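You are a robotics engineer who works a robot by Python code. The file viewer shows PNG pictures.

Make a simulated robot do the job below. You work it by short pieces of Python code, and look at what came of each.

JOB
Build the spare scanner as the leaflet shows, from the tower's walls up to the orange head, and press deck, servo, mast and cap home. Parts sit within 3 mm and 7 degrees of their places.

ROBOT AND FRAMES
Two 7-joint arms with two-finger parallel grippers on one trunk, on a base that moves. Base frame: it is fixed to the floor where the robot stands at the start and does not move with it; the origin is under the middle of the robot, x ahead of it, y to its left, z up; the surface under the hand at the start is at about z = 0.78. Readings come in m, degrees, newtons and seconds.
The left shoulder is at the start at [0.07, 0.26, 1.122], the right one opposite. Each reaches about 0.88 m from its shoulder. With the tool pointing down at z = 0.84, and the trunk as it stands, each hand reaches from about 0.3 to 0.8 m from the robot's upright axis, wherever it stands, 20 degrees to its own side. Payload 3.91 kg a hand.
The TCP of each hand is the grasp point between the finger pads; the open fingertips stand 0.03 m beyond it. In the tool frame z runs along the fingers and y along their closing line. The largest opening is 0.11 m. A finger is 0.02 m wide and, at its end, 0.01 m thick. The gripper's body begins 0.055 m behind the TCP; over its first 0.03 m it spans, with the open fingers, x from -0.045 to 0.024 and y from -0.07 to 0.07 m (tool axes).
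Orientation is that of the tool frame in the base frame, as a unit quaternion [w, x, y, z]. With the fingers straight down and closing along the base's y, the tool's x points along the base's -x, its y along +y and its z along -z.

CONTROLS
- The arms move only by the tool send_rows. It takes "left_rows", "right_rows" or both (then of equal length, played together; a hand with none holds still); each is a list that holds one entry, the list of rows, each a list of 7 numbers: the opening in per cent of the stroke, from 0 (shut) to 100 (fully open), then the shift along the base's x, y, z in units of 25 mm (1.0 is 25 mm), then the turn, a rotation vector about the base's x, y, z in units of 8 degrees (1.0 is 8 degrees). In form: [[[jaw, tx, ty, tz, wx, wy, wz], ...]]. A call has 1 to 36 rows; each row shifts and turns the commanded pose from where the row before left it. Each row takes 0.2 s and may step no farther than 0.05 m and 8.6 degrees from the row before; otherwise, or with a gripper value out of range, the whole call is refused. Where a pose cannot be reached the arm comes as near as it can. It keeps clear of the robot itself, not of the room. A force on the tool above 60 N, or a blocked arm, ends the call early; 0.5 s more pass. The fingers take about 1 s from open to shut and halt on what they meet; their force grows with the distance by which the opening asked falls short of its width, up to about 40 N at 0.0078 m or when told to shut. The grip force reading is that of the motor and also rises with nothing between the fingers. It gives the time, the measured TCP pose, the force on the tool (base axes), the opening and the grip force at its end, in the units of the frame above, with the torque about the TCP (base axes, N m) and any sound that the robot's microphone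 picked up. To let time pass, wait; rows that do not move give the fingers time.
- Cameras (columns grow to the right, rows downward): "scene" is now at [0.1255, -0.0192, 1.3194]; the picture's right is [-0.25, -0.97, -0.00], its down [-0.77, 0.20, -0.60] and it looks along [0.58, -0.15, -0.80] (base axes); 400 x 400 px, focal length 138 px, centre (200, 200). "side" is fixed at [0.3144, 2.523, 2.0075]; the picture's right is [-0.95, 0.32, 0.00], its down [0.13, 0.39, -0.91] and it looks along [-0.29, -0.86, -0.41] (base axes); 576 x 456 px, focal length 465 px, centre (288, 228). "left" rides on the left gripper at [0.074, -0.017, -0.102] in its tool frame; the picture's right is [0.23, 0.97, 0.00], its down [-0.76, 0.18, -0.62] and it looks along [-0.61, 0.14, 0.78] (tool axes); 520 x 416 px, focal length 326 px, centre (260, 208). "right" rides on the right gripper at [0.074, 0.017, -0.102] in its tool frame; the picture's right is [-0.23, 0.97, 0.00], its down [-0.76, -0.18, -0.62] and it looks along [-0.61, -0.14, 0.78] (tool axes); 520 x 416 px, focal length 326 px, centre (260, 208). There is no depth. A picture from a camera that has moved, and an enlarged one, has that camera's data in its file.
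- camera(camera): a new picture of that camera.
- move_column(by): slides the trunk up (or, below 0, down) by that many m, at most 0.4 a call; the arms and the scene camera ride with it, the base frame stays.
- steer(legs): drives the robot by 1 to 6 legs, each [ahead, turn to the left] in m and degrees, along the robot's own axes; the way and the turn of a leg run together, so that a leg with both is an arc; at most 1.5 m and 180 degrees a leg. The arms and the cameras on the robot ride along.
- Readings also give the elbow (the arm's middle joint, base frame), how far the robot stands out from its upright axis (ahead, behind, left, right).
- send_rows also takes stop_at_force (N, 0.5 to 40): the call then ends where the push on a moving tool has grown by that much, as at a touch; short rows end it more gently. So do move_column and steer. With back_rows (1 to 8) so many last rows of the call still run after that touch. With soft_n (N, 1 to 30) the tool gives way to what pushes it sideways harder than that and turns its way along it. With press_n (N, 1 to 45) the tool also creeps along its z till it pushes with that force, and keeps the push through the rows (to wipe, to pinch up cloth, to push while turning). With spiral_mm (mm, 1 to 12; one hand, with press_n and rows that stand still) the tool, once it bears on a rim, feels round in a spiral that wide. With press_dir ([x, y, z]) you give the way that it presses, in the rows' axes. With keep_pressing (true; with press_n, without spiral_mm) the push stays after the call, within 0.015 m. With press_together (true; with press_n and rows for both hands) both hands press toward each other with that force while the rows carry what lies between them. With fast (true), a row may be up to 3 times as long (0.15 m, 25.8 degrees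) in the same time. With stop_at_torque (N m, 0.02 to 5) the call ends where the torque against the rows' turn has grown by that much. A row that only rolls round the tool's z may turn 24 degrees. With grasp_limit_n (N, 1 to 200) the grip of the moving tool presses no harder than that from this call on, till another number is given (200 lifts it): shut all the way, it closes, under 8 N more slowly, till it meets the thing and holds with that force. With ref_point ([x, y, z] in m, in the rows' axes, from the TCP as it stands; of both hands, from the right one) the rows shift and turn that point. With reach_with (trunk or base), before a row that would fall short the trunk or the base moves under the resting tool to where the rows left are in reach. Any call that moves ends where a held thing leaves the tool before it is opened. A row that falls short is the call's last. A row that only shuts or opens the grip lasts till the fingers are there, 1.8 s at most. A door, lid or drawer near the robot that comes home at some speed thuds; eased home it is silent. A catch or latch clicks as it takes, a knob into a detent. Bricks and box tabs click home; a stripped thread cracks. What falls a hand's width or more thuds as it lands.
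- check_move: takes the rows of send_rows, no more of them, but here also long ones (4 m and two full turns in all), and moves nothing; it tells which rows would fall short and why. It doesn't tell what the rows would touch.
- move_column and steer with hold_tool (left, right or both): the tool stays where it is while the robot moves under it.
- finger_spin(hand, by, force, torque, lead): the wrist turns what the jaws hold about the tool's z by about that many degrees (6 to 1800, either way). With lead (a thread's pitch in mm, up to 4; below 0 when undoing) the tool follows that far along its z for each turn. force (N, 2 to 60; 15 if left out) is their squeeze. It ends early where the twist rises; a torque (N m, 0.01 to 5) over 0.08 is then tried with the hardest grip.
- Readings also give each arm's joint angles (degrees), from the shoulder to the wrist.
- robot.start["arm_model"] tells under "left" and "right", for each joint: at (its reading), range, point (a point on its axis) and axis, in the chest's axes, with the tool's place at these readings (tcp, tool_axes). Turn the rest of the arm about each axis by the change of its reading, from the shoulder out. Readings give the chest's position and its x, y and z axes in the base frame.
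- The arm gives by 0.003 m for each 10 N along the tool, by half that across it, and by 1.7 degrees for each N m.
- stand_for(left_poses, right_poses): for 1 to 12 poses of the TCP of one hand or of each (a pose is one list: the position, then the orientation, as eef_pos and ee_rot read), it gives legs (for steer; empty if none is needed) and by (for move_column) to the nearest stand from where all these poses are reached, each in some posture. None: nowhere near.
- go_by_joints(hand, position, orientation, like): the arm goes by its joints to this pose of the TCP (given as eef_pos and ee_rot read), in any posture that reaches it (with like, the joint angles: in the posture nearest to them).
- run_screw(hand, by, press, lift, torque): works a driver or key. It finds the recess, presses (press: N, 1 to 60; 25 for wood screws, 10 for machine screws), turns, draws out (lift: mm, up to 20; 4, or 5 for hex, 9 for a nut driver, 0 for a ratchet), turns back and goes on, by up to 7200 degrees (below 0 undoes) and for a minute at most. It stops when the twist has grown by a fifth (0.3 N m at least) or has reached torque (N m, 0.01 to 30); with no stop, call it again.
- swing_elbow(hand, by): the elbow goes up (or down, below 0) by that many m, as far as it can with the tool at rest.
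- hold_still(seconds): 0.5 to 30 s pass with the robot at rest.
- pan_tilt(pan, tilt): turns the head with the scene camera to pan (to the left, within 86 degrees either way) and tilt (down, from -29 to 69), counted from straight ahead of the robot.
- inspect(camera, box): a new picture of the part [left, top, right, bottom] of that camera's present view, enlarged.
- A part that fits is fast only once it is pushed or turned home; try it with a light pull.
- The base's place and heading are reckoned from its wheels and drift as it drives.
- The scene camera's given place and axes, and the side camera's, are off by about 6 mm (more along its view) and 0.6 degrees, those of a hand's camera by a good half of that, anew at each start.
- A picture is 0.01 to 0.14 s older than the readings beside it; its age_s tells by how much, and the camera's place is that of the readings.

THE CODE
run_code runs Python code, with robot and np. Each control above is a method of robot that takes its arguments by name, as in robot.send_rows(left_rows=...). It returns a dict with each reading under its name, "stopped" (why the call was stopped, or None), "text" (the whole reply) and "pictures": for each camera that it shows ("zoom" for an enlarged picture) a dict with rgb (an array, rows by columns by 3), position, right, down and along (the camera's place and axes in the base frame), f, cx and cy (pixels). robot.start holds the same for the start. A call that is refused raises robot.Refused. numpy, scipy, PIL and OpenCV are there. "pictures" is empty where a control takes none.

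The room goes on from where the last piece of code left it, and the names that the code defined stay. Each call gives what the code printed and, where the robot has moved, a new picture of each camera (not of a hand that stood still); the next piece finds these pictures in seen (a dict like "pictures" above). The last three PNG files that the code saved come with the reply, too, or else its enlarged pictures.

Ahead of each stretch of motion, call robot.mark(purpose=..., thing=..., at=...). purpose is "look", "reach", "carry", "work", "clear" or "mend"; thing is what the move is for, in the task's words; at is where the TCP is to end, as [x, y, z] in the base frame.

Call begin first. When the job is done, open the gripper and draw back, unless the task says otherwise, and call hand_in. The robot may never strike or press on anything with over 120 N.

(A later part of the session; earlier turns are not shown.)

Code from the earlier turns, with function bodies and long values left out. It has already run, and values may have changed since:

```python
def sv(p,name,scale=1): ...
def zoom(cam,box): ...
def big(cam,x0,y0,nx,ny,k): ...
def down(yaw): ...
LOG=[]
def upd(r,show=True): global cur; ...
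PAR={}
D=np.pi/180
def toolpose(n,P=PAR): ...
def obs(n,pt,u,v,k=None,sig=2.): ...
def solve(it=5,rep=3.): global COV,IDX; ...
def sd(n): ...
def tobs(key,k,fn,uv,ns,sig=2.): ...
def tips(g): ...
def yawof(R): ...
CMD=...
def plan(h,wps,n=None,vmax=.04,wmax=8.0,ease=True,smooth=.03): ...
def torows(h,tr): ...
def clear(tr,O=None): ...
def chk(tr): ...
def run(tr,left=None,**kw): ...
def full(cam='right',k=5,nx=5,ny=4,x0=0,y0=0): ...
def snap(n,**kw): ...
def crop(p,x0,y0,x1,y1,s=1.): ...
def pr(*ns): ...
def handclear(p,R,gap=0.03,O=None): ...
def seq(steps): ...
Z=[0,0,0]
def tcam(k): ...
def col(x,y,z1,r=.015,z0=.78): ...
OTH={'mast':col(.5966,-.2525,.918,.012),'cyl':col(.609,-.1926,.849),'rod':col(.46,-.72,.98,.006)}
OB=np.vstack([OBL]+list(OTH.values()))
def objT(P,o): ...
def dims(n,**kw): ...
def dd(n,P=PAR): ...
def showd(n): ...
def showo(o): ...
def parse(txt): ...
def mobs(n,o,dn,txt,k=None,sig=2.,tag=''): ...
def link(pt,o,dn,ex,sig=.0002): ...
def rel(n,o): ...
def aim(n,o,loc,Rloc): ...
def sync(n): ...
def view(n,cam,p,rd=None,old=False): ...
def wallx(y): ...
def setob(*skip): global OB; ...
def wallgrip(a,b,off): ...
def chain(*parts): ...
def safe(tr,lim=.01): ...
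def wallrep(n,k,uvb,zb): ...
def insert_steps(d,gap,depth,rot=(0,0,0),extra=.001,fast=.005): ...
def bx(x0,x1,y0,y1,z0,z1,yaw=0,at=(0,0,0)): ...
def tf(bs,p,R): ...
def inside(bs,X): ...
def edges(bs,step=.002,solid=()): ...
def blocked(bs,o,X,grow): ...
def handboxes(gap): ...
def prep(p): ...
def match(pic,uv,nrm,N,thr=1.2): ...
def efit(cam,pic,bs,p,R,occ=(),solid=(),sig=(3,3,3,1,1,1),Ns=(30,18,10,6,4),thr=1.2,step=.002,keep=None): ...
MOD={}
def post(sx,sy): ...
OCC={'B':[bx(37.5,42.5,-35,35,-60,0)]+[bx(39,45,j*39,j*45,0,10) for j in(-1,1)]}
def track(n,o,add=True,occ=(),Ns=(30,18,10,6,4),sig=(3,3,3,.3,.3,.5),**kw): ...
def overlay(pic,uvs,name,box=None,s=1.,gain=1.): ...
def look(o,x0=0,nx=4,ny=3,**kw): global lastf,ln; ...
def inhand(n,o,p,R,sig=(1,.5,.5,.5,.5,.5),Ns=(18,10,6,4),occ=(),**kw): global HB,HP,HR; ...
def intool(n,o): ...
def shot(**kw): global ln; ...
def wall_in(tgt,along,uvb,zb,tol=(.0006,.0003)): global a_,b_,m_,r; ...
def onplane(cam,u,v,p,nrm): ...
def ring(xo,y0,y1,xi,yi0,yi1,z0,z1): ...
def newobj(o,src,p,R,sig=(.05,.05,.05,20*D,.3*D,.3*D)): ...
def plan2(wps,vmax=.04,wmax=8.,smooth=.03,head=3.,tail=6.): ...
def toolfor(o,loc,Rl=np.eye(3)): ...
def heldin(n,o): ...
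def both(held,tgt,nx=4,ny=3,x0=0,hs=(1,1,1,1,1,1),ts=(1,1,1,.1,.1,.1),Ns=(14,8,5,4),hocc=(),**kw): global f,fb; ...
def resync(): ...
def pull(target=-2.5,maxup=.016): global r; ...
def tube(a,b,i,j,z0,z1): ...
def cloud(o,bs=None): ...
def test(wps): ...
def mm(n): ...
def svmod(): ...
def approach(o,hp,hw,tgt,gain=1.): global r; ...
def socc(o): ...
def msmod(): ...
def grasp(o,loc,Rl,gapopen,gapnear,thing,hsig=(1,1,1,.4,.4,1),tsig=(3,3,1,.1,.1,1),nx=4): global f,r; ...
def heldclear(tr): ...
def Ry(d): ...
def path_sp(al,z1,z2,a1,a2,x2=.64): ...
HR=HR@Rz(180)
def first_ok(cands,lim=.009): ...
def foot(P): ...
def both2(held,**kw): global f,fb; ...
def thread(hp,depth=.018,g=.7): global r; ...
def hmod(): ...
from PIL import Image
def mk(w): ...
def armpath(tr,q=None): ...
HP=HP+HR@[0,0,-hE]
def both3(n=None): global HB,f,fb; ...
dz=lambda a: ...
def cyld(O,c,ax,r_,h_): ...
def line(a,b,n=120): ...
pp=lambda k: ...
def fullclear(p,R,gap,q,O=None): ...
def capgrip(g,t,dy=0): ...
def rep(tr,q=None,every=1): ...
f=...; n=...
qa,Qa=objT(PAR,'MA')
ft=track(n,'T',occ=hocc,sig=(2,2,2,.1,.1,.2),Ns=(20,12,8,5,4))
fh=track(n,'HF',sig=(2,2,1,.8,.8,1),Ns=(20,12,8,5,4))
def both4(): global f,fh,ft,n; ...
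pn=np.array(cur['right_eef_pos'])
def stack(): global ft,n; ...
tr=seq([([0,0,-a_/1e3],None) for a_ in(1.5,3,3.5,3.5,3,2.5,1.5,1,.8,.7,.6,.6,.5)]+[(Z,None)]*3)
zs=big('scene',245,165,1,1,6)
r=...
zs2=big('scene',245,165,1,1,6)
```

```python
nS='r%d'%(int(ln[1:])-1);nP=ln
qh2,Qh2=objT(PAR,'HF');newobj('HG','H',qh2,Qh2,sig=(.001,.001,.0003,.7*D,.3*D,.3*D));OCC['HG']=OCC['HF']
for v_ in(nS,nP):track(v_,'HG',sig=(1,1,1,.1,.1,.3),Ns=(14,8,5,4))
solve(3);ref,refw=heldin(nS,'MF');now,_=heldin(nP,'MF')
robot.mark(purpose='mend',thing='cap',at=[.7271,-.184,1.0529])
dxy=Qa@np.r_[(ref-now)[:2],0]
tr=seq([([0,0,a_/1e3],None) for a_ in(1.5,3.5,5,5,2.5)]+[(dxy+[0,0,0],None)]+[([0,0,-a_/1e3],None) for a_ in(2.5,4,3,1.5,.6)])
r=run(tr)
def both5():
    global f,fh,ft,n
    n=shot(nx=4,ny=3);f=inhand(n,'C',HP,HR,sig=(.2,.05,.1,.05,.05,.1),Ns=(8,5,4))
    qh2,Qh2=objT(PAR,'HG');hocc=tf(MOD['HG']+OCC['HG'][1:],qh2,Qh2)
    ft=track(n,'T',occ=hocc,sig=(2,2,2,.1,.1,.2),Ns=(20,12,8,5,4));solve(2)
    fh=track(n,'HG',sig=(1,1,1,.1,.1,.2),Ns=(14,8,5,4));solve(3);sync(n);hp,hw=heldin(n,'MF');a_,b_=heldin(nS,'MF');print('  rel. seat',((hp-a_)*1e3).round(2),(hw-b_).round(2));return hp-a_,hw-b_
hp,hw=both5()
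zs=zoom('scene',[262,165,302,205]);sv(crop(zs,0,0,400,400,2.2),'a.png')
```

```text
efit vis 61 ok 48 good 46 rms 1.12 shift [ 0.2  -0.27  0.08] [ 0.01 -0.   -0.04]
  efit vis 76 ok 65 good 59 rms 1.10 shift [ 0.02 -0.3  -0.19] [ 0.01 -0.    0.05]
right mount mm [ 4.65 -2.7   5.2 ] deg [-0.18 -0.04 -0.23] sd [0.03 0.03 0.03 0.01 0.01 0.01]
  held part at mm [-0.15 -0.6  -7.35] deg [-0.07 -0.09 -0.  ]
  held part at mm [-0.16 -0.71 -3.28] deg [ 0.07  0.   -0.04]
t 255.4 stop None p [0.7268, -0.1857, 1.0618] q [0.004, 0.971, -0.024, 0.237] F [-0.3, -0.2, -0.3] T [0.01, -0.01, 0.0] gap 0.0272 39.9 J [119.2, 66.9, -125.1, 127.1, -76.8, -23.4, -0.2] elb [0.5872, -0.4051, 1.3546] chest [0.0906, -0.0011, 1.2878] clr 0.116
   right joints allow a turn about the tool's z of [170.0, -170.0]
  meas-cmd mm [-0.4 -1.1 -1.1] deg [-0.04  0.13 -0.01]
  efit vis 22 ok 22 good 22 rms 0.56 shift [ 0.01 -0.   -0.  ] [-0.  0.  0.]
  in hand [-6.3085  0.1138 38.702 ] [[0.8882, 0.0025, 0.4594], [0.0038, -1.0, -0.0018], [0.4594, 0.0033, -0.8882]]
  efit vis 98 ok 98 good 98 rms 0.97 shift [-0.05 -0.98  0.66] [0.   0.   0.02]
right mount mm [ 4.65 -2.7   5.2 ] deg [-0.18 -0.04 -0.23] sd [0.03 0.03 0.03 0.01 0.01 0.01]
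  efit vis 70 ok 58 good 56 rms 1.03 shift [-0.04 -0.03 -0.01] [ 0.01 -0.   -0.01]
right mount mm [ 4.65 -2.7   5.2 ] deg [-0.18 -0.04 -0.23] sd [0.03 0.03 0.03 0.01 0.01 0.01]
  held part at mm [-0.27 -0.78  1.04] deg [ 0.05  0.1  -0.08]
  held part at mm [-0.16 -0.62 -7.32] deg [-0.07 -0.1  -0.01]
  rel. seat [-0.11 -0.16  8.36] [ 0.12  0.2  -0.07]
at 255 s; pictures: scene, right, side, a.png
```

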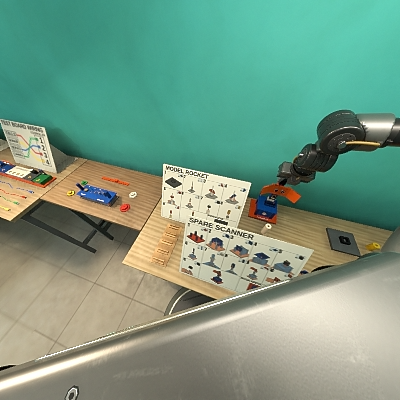

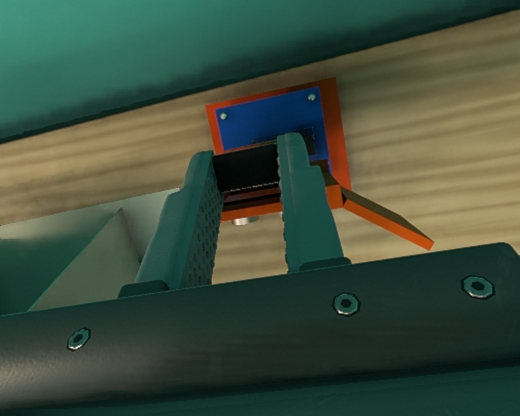

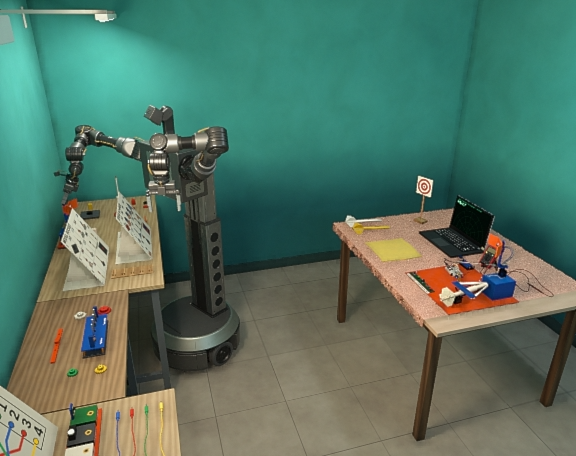

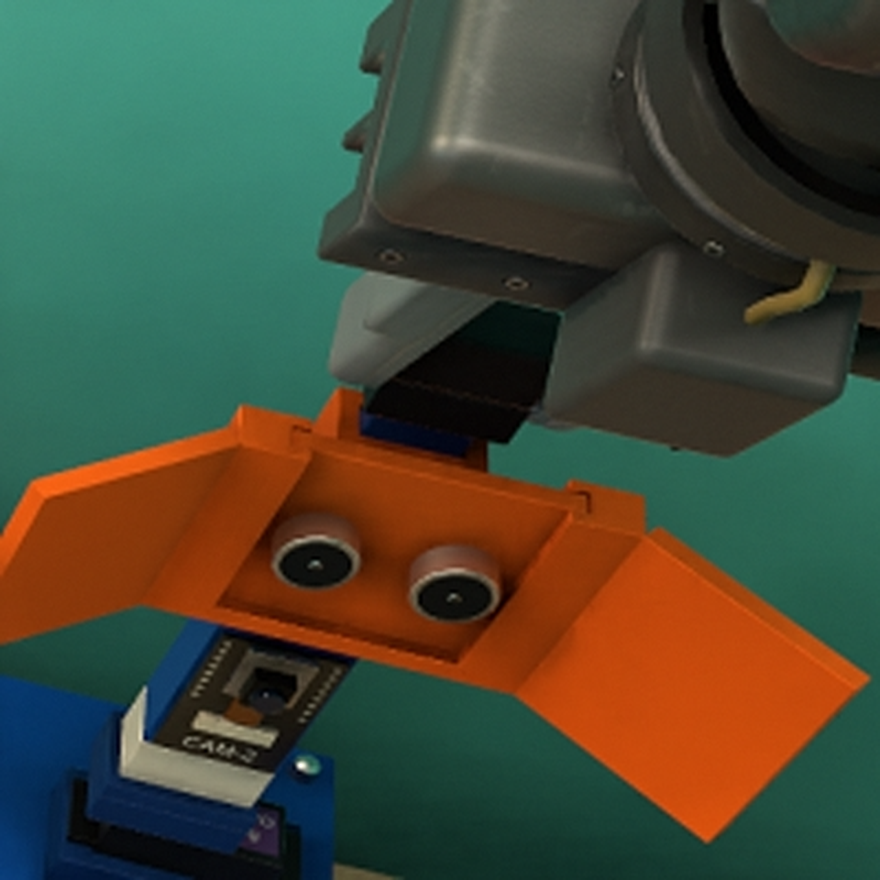

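```python
def mom():
    F_=np.array(r.get('right_mean force',r['right_contact_force']));T_=np.array(r['right_ft_torque']);M_=T_+np.cross([-.012,.010,.18],F_);print('  moment at servo',M_.round(2));return M_
tr=seq([([.0001,.00015,-.0005],None)]+[([0,0,-a_/1e3],None) for a_ in(.7,.8,1.2,1.5,1.5,1.2,.9,.7,.7,.7)]+[(Z,None)]*3)
r=run(tr,stop_at_force=8);M_=mom()
for i_ in range(5):
    if r['stopped'] or 'heard' in r or r['right_mean force'][2]>11 or r['right_eef_pos'][2]>1.056 or np.linalg.norm(M_[:2])>.33:break
    r=run(seq([([.00006,-.00008,-.0007],None)]+[(Z,None)]*3));M_=mom()
hp,hw=both5()
zs=zoom('scene',[262,165,302,205]);sv(crop(zs,0,0,400,400,2.2),'a.png')
```

```text
t 258.4 stop None p [0.7279, -0.1837, 1.0544] q [0.004, 0.971, -0.023, 0.24] F [0.0, 0.2, 6.5] T [-0.02, -0.09, -0.02] gap 0.0272 40.3 J [117.8, 66.9, -125.2, 126.7, -75.8, -24.8, -0.6] elb [0.5879, -0.407, 1.353] chest [0.0911, -0.0, 1.2879] clr 0.109
   left_mean force [0.06, -0.32, 0.23]
   right_mean force [0.1, -0.35, 6.54]
   right joints allow a turn about the tool's z of [170.0, -170.0]
  meas-cmd mm [0.6 0.9 3.3] deg [-0.04 -0.35  0.16]
  moment at servo [ 0.11  0.01 -0.02]
t 259.3 stop None p [0.7281, -0.1833, 1.0543] q [0.004, 0.971, -0.023, 0.24] F [-0.1, -1.5, 10.1] T [-0.07, -0.08, -0.03] gap 0.0272 40.1 J [117.6, 66.7, -125.2, 126.6, -75.8, -24.9, -0.5] elb [0.5899, -0.4029, 1.3526] chest [0.0907, -0.0001, 1.2879] clr 0.108
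   left_mean force [0.17, -0.12, -0.15]
   right_mean force [-0.76, -1.1, 8.87]
   right joints allow a turn about the tool's z of [170.0, -170.0]
  meas-cmd mm [0.7 1.4 3.9] deg [-0.04 -0.35  0.16]
  moment at servo [ 0.22 -0.11 -0.01]
t 260.2 stop None p [0.728, -0.1834, 1.0543] q [0.004, 0.97, -0.023, 0.241] F [0.0, -0.2, 9.5] T [-0.05, -0.13, 0.01] gap 0.0272 40.4 J [117.7, 66.9, -125.2, 126.7, -75.7, -24.9, -0.6] elb [0.5876, -0.405, 1.352] chest [0.0908, -0.0, 1.2879] clr 0.109
   left_mean force [0.14, -0.02, -0.17]
   right_mean force [-0.1, -0.5, 8.77]
   right joints allow a turn about the tool's z of [170.0, -170.0]
  meas-cmd mm [0.6 1.4 4.6] deg [-0.05 -0.49  0.16]
  moment at servo [ 0.13 -0.04  0.02]
t 261.1 stop None p [0.7278, -0.1848, 1.0527] q [0.005, 0.971, -0.023, 0.238] F [0.6, -0.2, 9.7] T [-0.09, 0.04, 0.03] gap 0.0272 39.9 J [117.6, 66.8, -125.2, 126.6, -75.7, -24.9, -0.7] elb [0.5889, -0.4058, 1.354] chest [0.0907, -0.0, 1.2879] clr 0.108
   left_mean force [-0.22, -0.13, -0.05]
   right_mean force [-0.38, -1.06, 9.41]
   right joints allow a turn about the tool's z of [170.0, -170.0]
   heard snap
  meas-cmd mm [0.3 0.  3.7] deg [-0.15 -0.12  0.13]
  moment at servo [0.19 0.08 0.05]
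  efit vis 22 ok 22 good 22 rms 0.49 shift [-0.01 -0.   -0.  ] [-0.  0.  0.]
  in hand [-6.319   0.1138 38.6978] [[0.8882, 0.0026, 0.4594], [0.0038, -1.0, -0.0017], [0.4594, 0.0033, -0.8882]]
  efit vis 95 ok 95 good 93 rms 0.94 shift [ 0.13 -0.7  -0.65] [-0.    0.    0.03]
right mount mm [ 4.65 -2.7   5.2 ] deg [-0.18 -0.04 -0.23] sd [0.03 0.03 0.03 0.01 0.01 0.01]
  efit vis 61 ok 48 good 45 rms 1.03 shift [0.31 0.07 0.02] [ 0.    0.   -0.03]
right mount mm [ 4.65 -2.7   5.2 ] deg [-0.18 -0.04 -0.23] sd [0.03 0.03 0.03 0.01 0.01 0.01]
  held part at mm [ 0.1  -0.51 -7.3 ] deg [-0.04 -0.17 -0.02]
  held part at mm [-0.12 -0.6  -7.37] deg [-0.08 -0.09 -0.  ]
  rel. seat [0.22 0.09 0.07] [ 0.03 -0.08 -0.02]
at 261 s; pictures: scene, right, side, a.png
```

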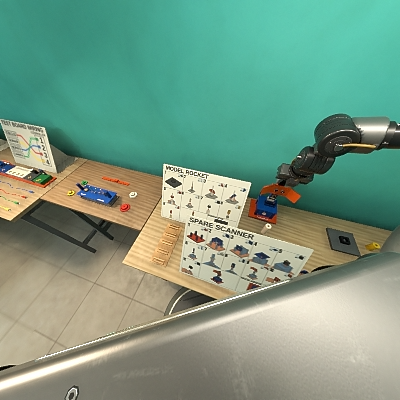

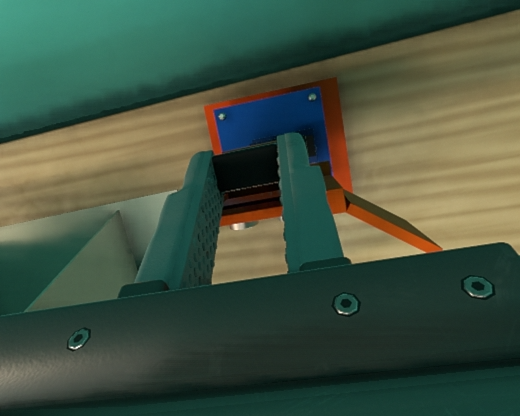

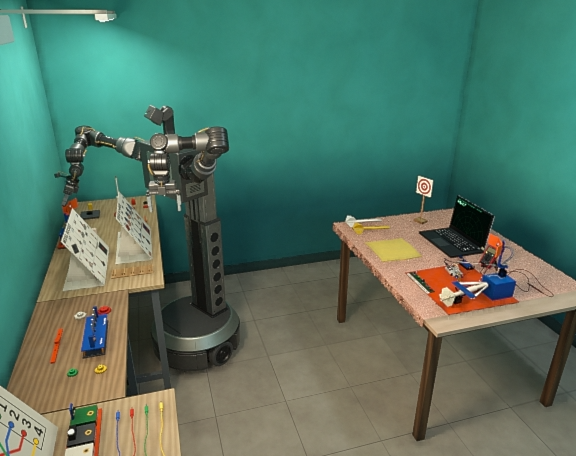

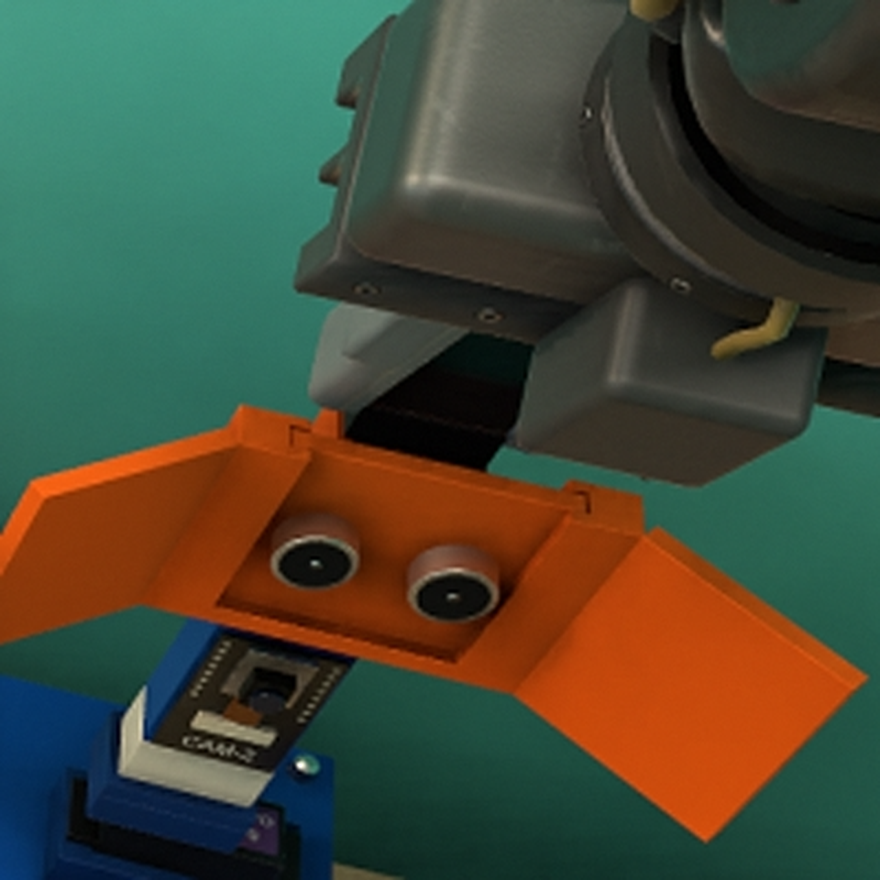

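```python
zs=big('scene',245,165,1,1,6)
robot.mark(purpose='work',thing='cap',at=[.7278,-.1848,1.0528])
r=run(seq([([-.00003,.00003,.0009],None)]*4+[([0,0,.0005],None),([0,0,.0003],None)]+[(Z,None)]*3));mom()
for i_ in range(4):
    Fz=r['right_mean force'][2]
    if Fz<-1.75 or 'heard' in r or r['right_eef_pos'][2]>1.0538:break
    r=run(seq([([0,0,min(.0008,max(.0003,(Fz+2.1)/3200))],None)]+[(Z,None)]*3));mom()
hp,hw=both5()
zs2=big('scene',245,165,1,1,6)
Image.fromarray((255*(np.hstack([crop(zs,90,90,270,270,5)['rgb'],crop(zs2,90,90,270,270,5)['rgb']])/255.)**.6).astype(np.uint8)).save('a.png')
```

```text
t 263.0 stop None p [0.7281, -0.1847, 1.0528] q [0.006, 0.971, -0.023, 0.238] F [0.2, -1.0, 2.3] T [-0.09, 0.02, -0.01] gap 0.0272 40.0 J [117.6, 66.7, -125.1, 126.6, -75.9, -24.5, -0.5] elb [0.5892, -0.4024, 1.3543] chest [0.0916, -0.0003, 1.2879] clr 0.108
   left_mean force [-0.24, -0.27, -0.06]
   right_mean force [-0.13, -0.71, 2.98]
   right joints allow a turn about the tool's z of [170.0, -170.0]
  meas-cmd mm [ 0.7 -0.4 -4.7] deg [-0.16  0.14  0.04]
  moment at servo [ 0.07  0.03 -0.  ]
t 263.9 stop None p [0.7282, -0.1849, 1.0528] q [0.005, 0.971, -0.023, 0.238] F [0.0, -0.6, 0.7] T [-0.11, 0.02, -0.01] gap 0.0272 40.2 J [117.7, 66.8, -125.1, 126.6, -76.0, -24.5, -0.5] elb [0.5887, -0.4023, 1.352] chest [0.092, -0.0007, 1.2882] clr 0.108
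   left_mean force [-0.08, -0.25, -0.49]
   right_mean force [-0.29, -0.66, 0.29]
   right joints allow a turn about the tool's z of [170.0, -170.0]
  meas-cmd mm [ 0.8 -0.6 -5.5] deg [-0.05  0.14  0.07]
  moment at servo [ 0.01 -0.03  0.  ]
t 264.8 stop None p [0.7278, -0.1848, 1.0522] q [0.005, 0.972, -0.023, 0.236] F [-0.9, 0.1, -2.8] T [-0.05, 0.03, 0.02] gap 0.0272 40.2 J [117.7, 66.9, -125.0, 126.5, -76.0, -24.3, -0.7] elb [0.5914, -0.4035, 1.3514] chest [0.0923, -0.0008, 1.2882] clr 0.108
   left_mean force [-0.02, -0.15, -0.26]
   right_mean force [-0.9, 0.03, -2.2]
   right joints allow a turn about the tool's z of [170.0, -170.0]
  meas-cmd mm [ 0.4 -0.5 -6.9] deg [-0.04  0.39  0.07]
  moment at servo [-0.08 -0.16  0.03]
  efit vis 22 ok 22 good 22 rms 0.50 shift [ 0. -0. -0.] [-0.  0.  0.]
  in hand [-6.3182  0.1138 38.6951] [[0.8882, 0.0026, 0.4594], [0.0039, -1.0, -0.0017], [0.4594, 0.0033, -0.8882]]
  efit vis 96 ok 96 good 94 rms 0.80 shift [-0.69 -0.51 -0.54] [-0.  0.  0.]
right mount mm [ 4.65 -2.7   5.2 ] deg [-0.18 -0.04 -0.23] sd [0.03 0.03 0.03 0.01 0.01 0.01]
  efit vis 61 ok 48 good 45 rms 1.07 shift [ 0.24 -0.18 -0.05] [ 0.02  0.   -0.01]
right mount mm [ 4.65 -2.7   5.2 ] deg [-0.18 -0.04 -0.23] sd [0.03 0.03 0.03 0.01 0.01 0.01]
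  held part at mm [ 0.18 -0.56 -7.45] deg [-0.07  0.09 -0.03]
  held part at mm [-0.09 -0.64 -7.4 ] deg [-0.06 -0.08  0.  ]
  rel. seat [ 0.27  0.08 -0.06] [-0.01  0.17 -0.03]
at 265 s; pictures: scene, side, a.png
```

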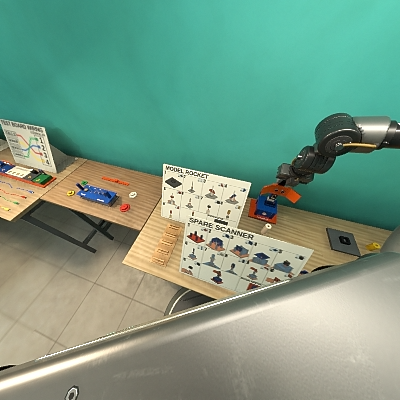

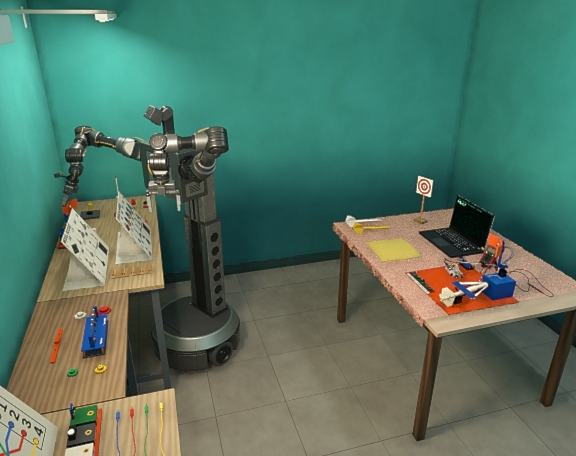

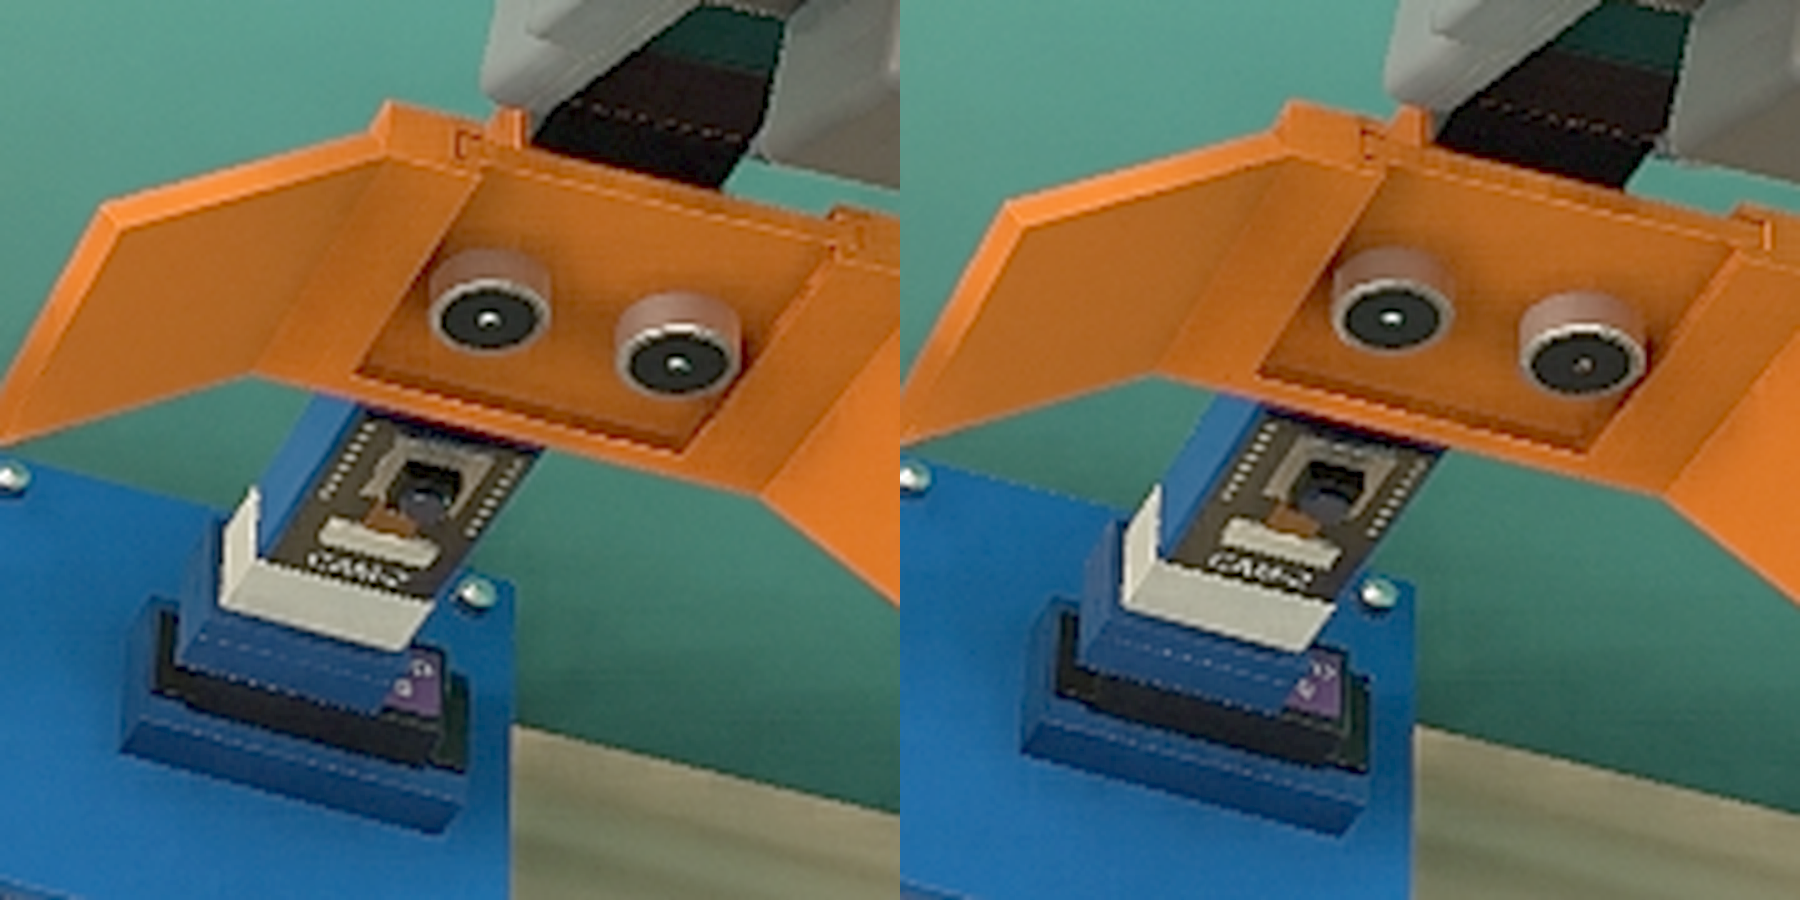

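```python
HELD=None
pt_,Rt_=toolpose(ln);OTH['cap']=edges(MOD['C'],.004)[0]@(Rt_@HR).T+pt_+Rt_@HP;setob();OBn=OB[np.linalg.norm(OB[:,:2]-[.6,-.15],axis=1)<.36]
p0=CMD['right']['p'];tr=None
for end,Rr in[((.61,-.26,1.11),down(190)@Ry(5)),((.61,-.21,1.11),down(190)@Ry(5)),((.61,-.15,1.11),down(185)@Ry(5)),((.63,-.10,1.12),down(180)@Ry(10))]:
    w=[(p0+[-.002,0,.03],None,.036),(p0+[-.03,-.003,.055],down(179)@Ry(20),.05),(end,Rr,.09)]
    t1=chain(lambda:seq([([0,0,-.0005],None),(Z,.033),(Z,.036)]),lambda:plan2(w,vmax=.03,head=4,tail=4,smooth=.012))
    t_=robot.check_move(right_rows=torows('right',t1))['text'];print(end,t_[:120])
    if t_.startswith('every row'):tr=t1;break
if tr:
    rep(tr[3:])
    robot.mark(purpose='clear',thing='cap',at=list(end))
    r=run(tr[:3])
    if r['right_finger_gap']>.032 and 'heard' not in r:
        r=run(tr[3:]);HB=[]
zs=big('scene',245,165,1,1,6);sv(crop(zs,0,0,400,400,3),'a.png')
zd=zoom('side',[45,175,95,225]);sv(crop(zd,0,0,zd['rgb'].shape[1],zd['rgb'].shape[0],1.5),'b.png')
```

```text
(0.61, -0.26, 1.11) right hand would fall short: row 11, 12 (row 11: joint 3, 5 at its end (1 is at the shoulder); short by 0.018 m and 3.0 
(0.61, -0.21, 1.11) every row is in reach
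   [ 0.727 -0.184  1.058] [ 118.   67. -125.  127.  -77.  -24.   -0.] 0.0 {'fing': 0, 'body': 64, 'cam': 78, 'fl': 119, 'd6': 167, 'd5': 160, 'fore': 169}
   [ 0.727 -0.184  1.07 ] [ 120.   67. -124.  127.  -78.  -22.    0.] 0.0 {'fing': 0, 'body': 76, 'cam': 79, 'fl': 131, 'd6': 175, 'd5': 162, 'fore': 172}
   [ 0.719 -0.185  1.089] [ 124.   67. -123.  129.  -81.  -17.    0.] 0.0 {'fing': 17, 'body': 98, 'cam': 83, 'fl': 140, 'd6': 178, 'd5': 167, 'fore': 179}
   [ 0.697 -0.188  1.106] [ 131.   67. -126.  130.  -82.   -8.   -1.] 0.0 {'fing': 41, 'body': 125, 'cam': 92, 'fl': 151, 'd6': 182, 'd5': 174, 'fore': 188}
   [ 0.669 -0.195  1.109] [ 136.   69. -130.  133.  -82.   -1.   -3.] 0.0 {'fing': 52, 'body': 138, 'cam': 108, 'fl': 170, 'd6': 194, 'd5': 188, 'fore': 203}
   [ 0.642 -0.202  1.109] [ 141.   70. -133.  136.  -82.    4.   -5.] 0.0 {'fing': 56, 'body': 144, 'cam': 124, 'fl': 187, 'd6': 204, 'd5': 200, 'fore': 215}
   [ 0.624 -0.206  1.11 ] [ 144.   71. -135.  138.  -82.    8.   -7.] 0.0 {'fing': 63, 'body': 146, 'cam': 136, 'fl': 194, 'd6': 212, 'd5': 208, 'fore': 224}
   [ 0.614 -0.209  1.11 ] [ 145.   71. -137.  139.  -82.   10.   -8.] 0.0 {'fing': 69, 'body': 147, 'cam': 142, 'fl': 195, 'd6': 216, 'd5': 213, 'fore': 229}
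   [ 0.61 -0.21  1.11] [ 146.   71. -137.  139.  -82.   11.   -8.] 0.0 {'fing': 71, 'body': 147, 'cam': 145, 'fl': 195, 'd6': 217, 'd5': 214, 'fore': 230}
t 265.9 stop None p [0.7273, -0.1854, 1.0538] q [0.005, 0.972, -0.023, 0.236] F [0.8, 1.6, -0.7] T [0.03, 0.0, -0.01] gap 0.036 0.0 J [117.8, 66.9, -124.9, 126.6, -76.1, -24.2, -0.7] elb [0.5905, -0.4051, 1.3534] chest [0.0921, -0.0007, 1.2882] clr 0.106
   left_mean force [-0.22, 0.18, 0.15]
   right_mean force [0.04, 0.12, 0.21]
   right joints allow a turn about the tool's z of [170.0, -170.0]
  meas-cmd mm [-0.4 -0.9  1.3] deg [-0.03  0.13  0.08]
t 268.1 stop None p [0.6097, -0.2108, 1.1121] q [-0.005, 0.995, 0.09, 0.045] F [0.3, -0.2, 0.1] T [0.0, 0.02, 0.0] gap 0.0881 0.0 J [142.9, 72.3, -132.0, 139.2, -84.4, 11.1, -8.2] elb [0.5439, -0.446, 1.386] chest [0.092, -0.0011, 1.2883] clr 0.195
   right joints allow a turn about the tool's z of [180.0, -160.0]
  meas-cmd mm [-0.3 -0.8  2.1] deg [ 0.14 -0.17  0.34]
at 268 s; pictures: scene, right, side, a.png, b.png
```

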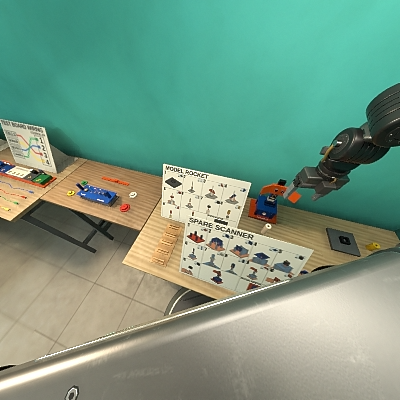

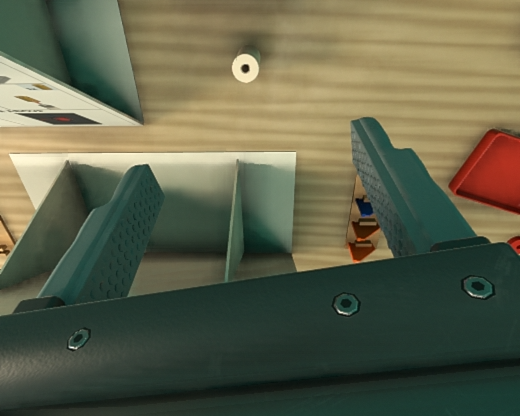

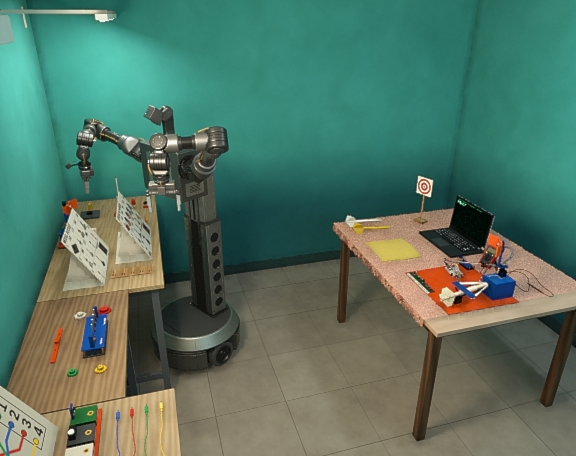

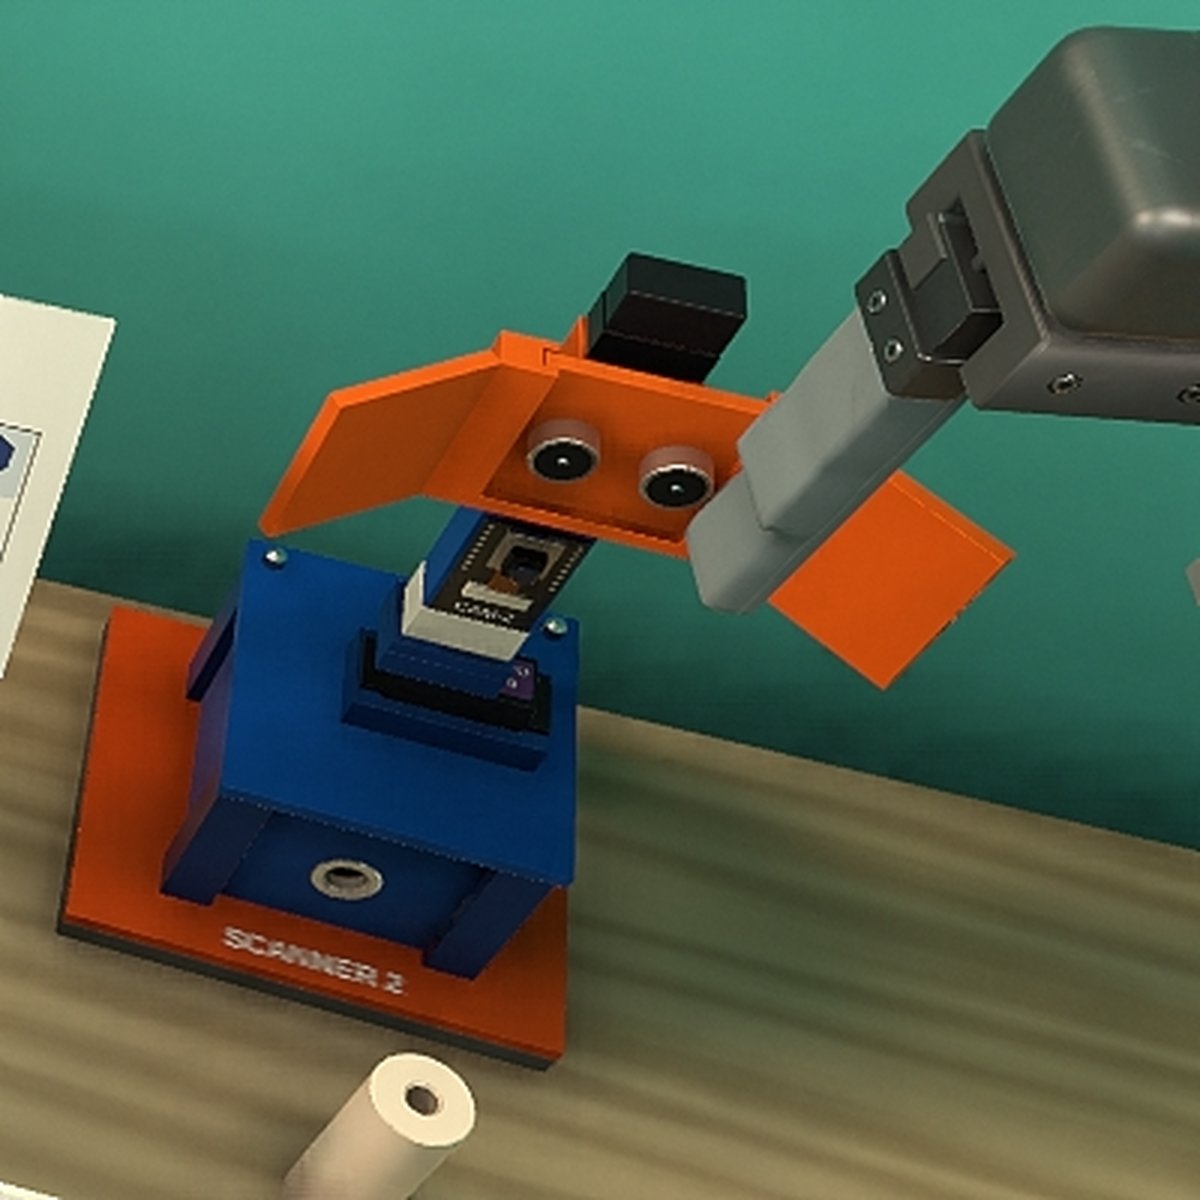

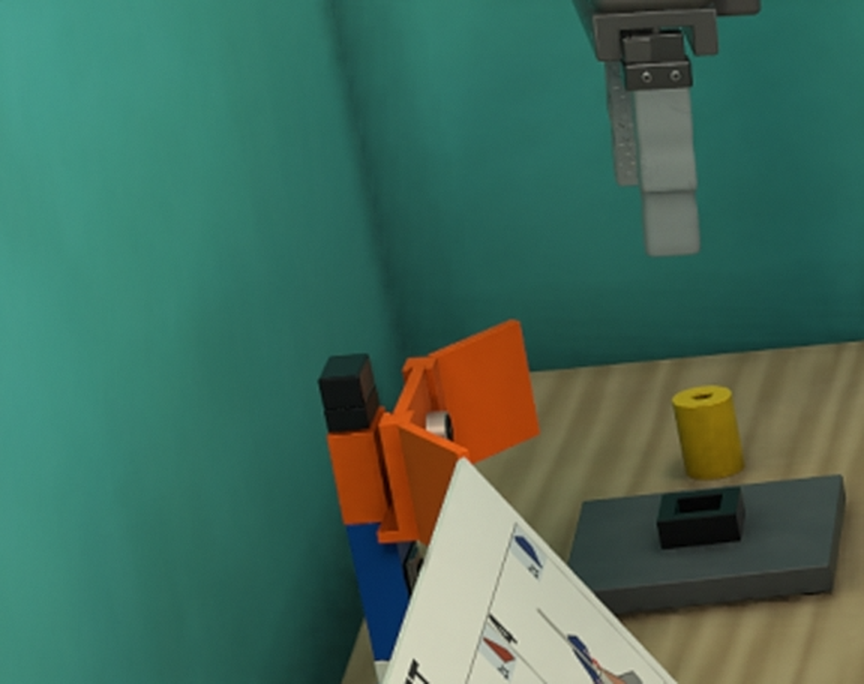

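```python
print([(L_['t'],L_['heard']) for L_ in LOG if 'heard' in L_])
a0=np.array(robot.start['pictures']['side']['rgb']).astype(np.uint8);a1=np.array(robot.camera(camera='side')['pictures']['side']['rgb']).astype(np.uint8)
Image.fromarray(np.hstack([a0[160:456,0:200],a1[160:456,0:200]])).resize((1600,1184),Image.LANCZOS).save('a.png')
showo('B');showo('T');showo('MF');showo('HG')
```

```text
[(95.6, 'snap'), (118.0, 'snap'), (135.7, 'snap'), (240.9, 'snap, pop'), (250.9, 'snap'), (253.0, 'pop'), (261.1, 'snap')]
B [ 0.7402 -0.1848  0.8543] yaw,tilt [-3.15  0.    0.02] sd [0.09 0.08 0.1  0.02 0.02 0.02]
T [ 0.74   -0.185   0.8556] yaw,tilt [-3.18 -0.09 -0.05] sd [0.08 0.08 0.1  0.02 0.04 0.05]
MF [ 0.7397 -0.1846  1.0232] yaw,tilt [-2.97  0.06 -0.16] sd [0.14 0.15 0.29 0.26 0.1  0.1 ]
HG [ 0.7403 -0.1854  0.9758] yaw,tilt [-3.42 -0.1  -1.04] sd [0.12 0.11 0.26 0.05 0.07 0.09]
at 268 s; pictures: a.png
```

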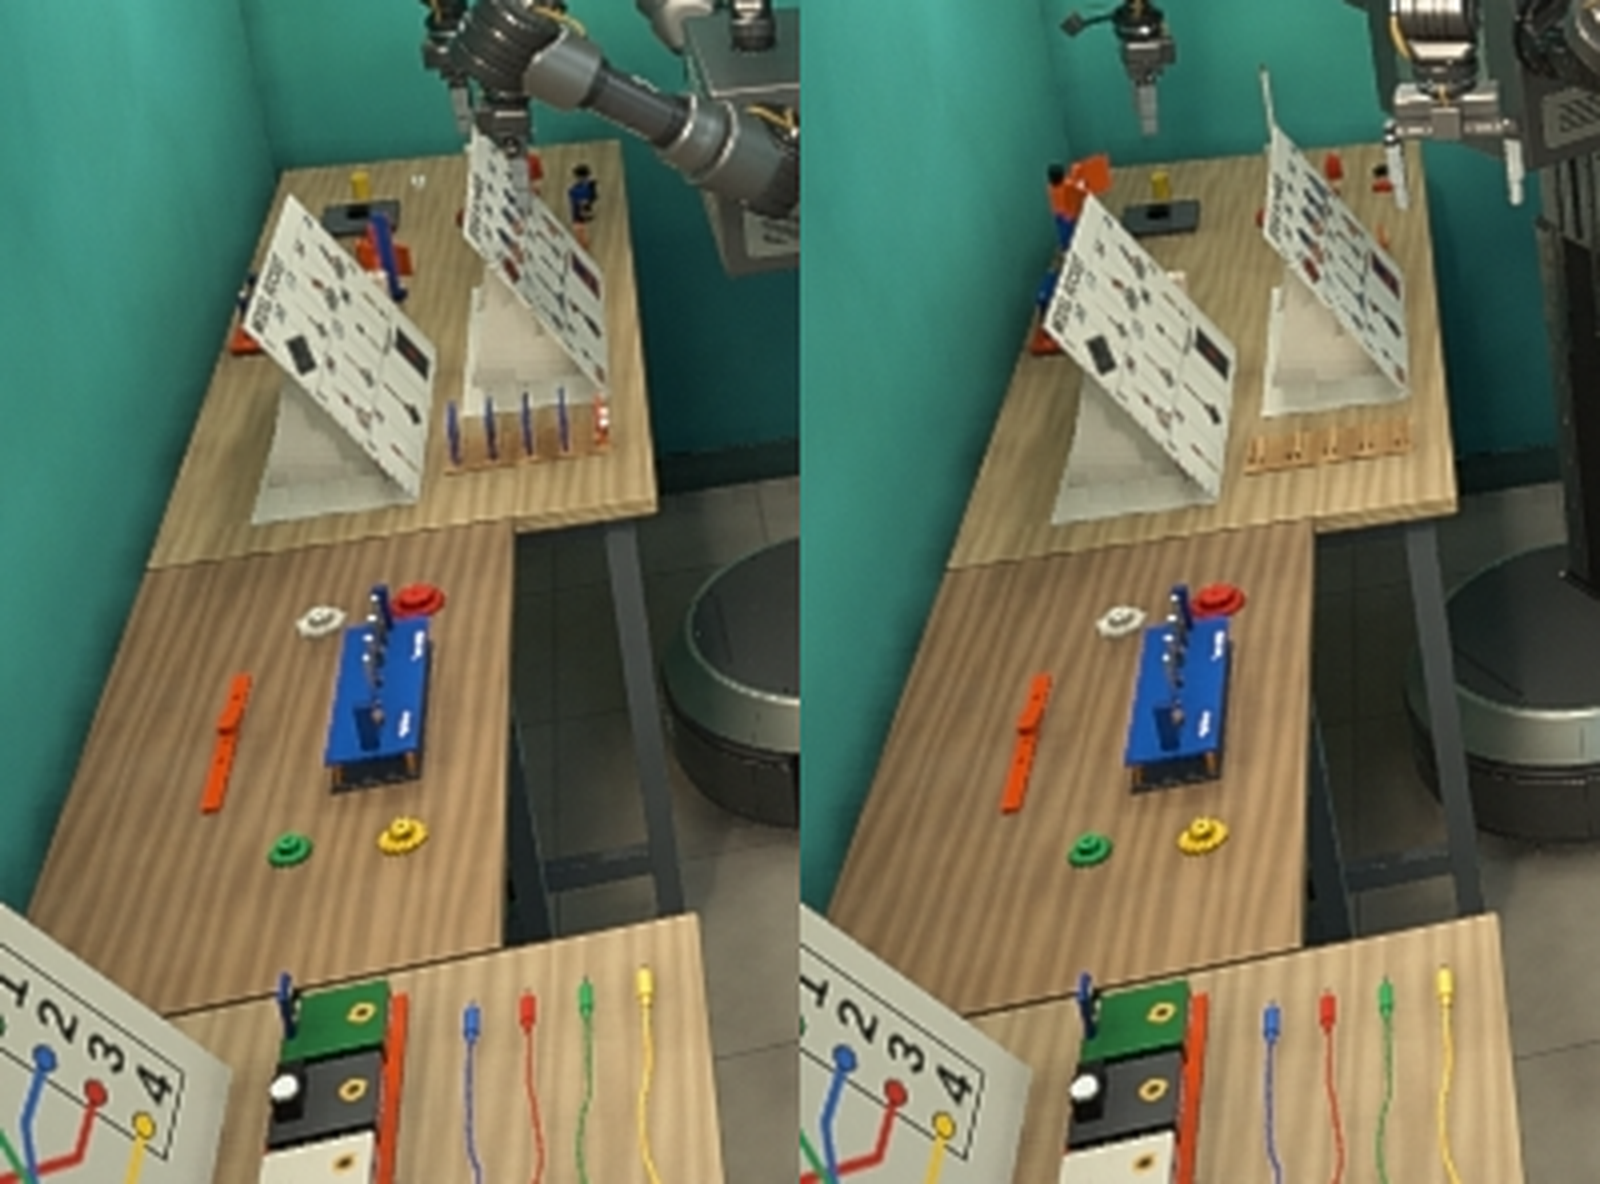

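Request:
hand_in()

```text
Handed in.
```

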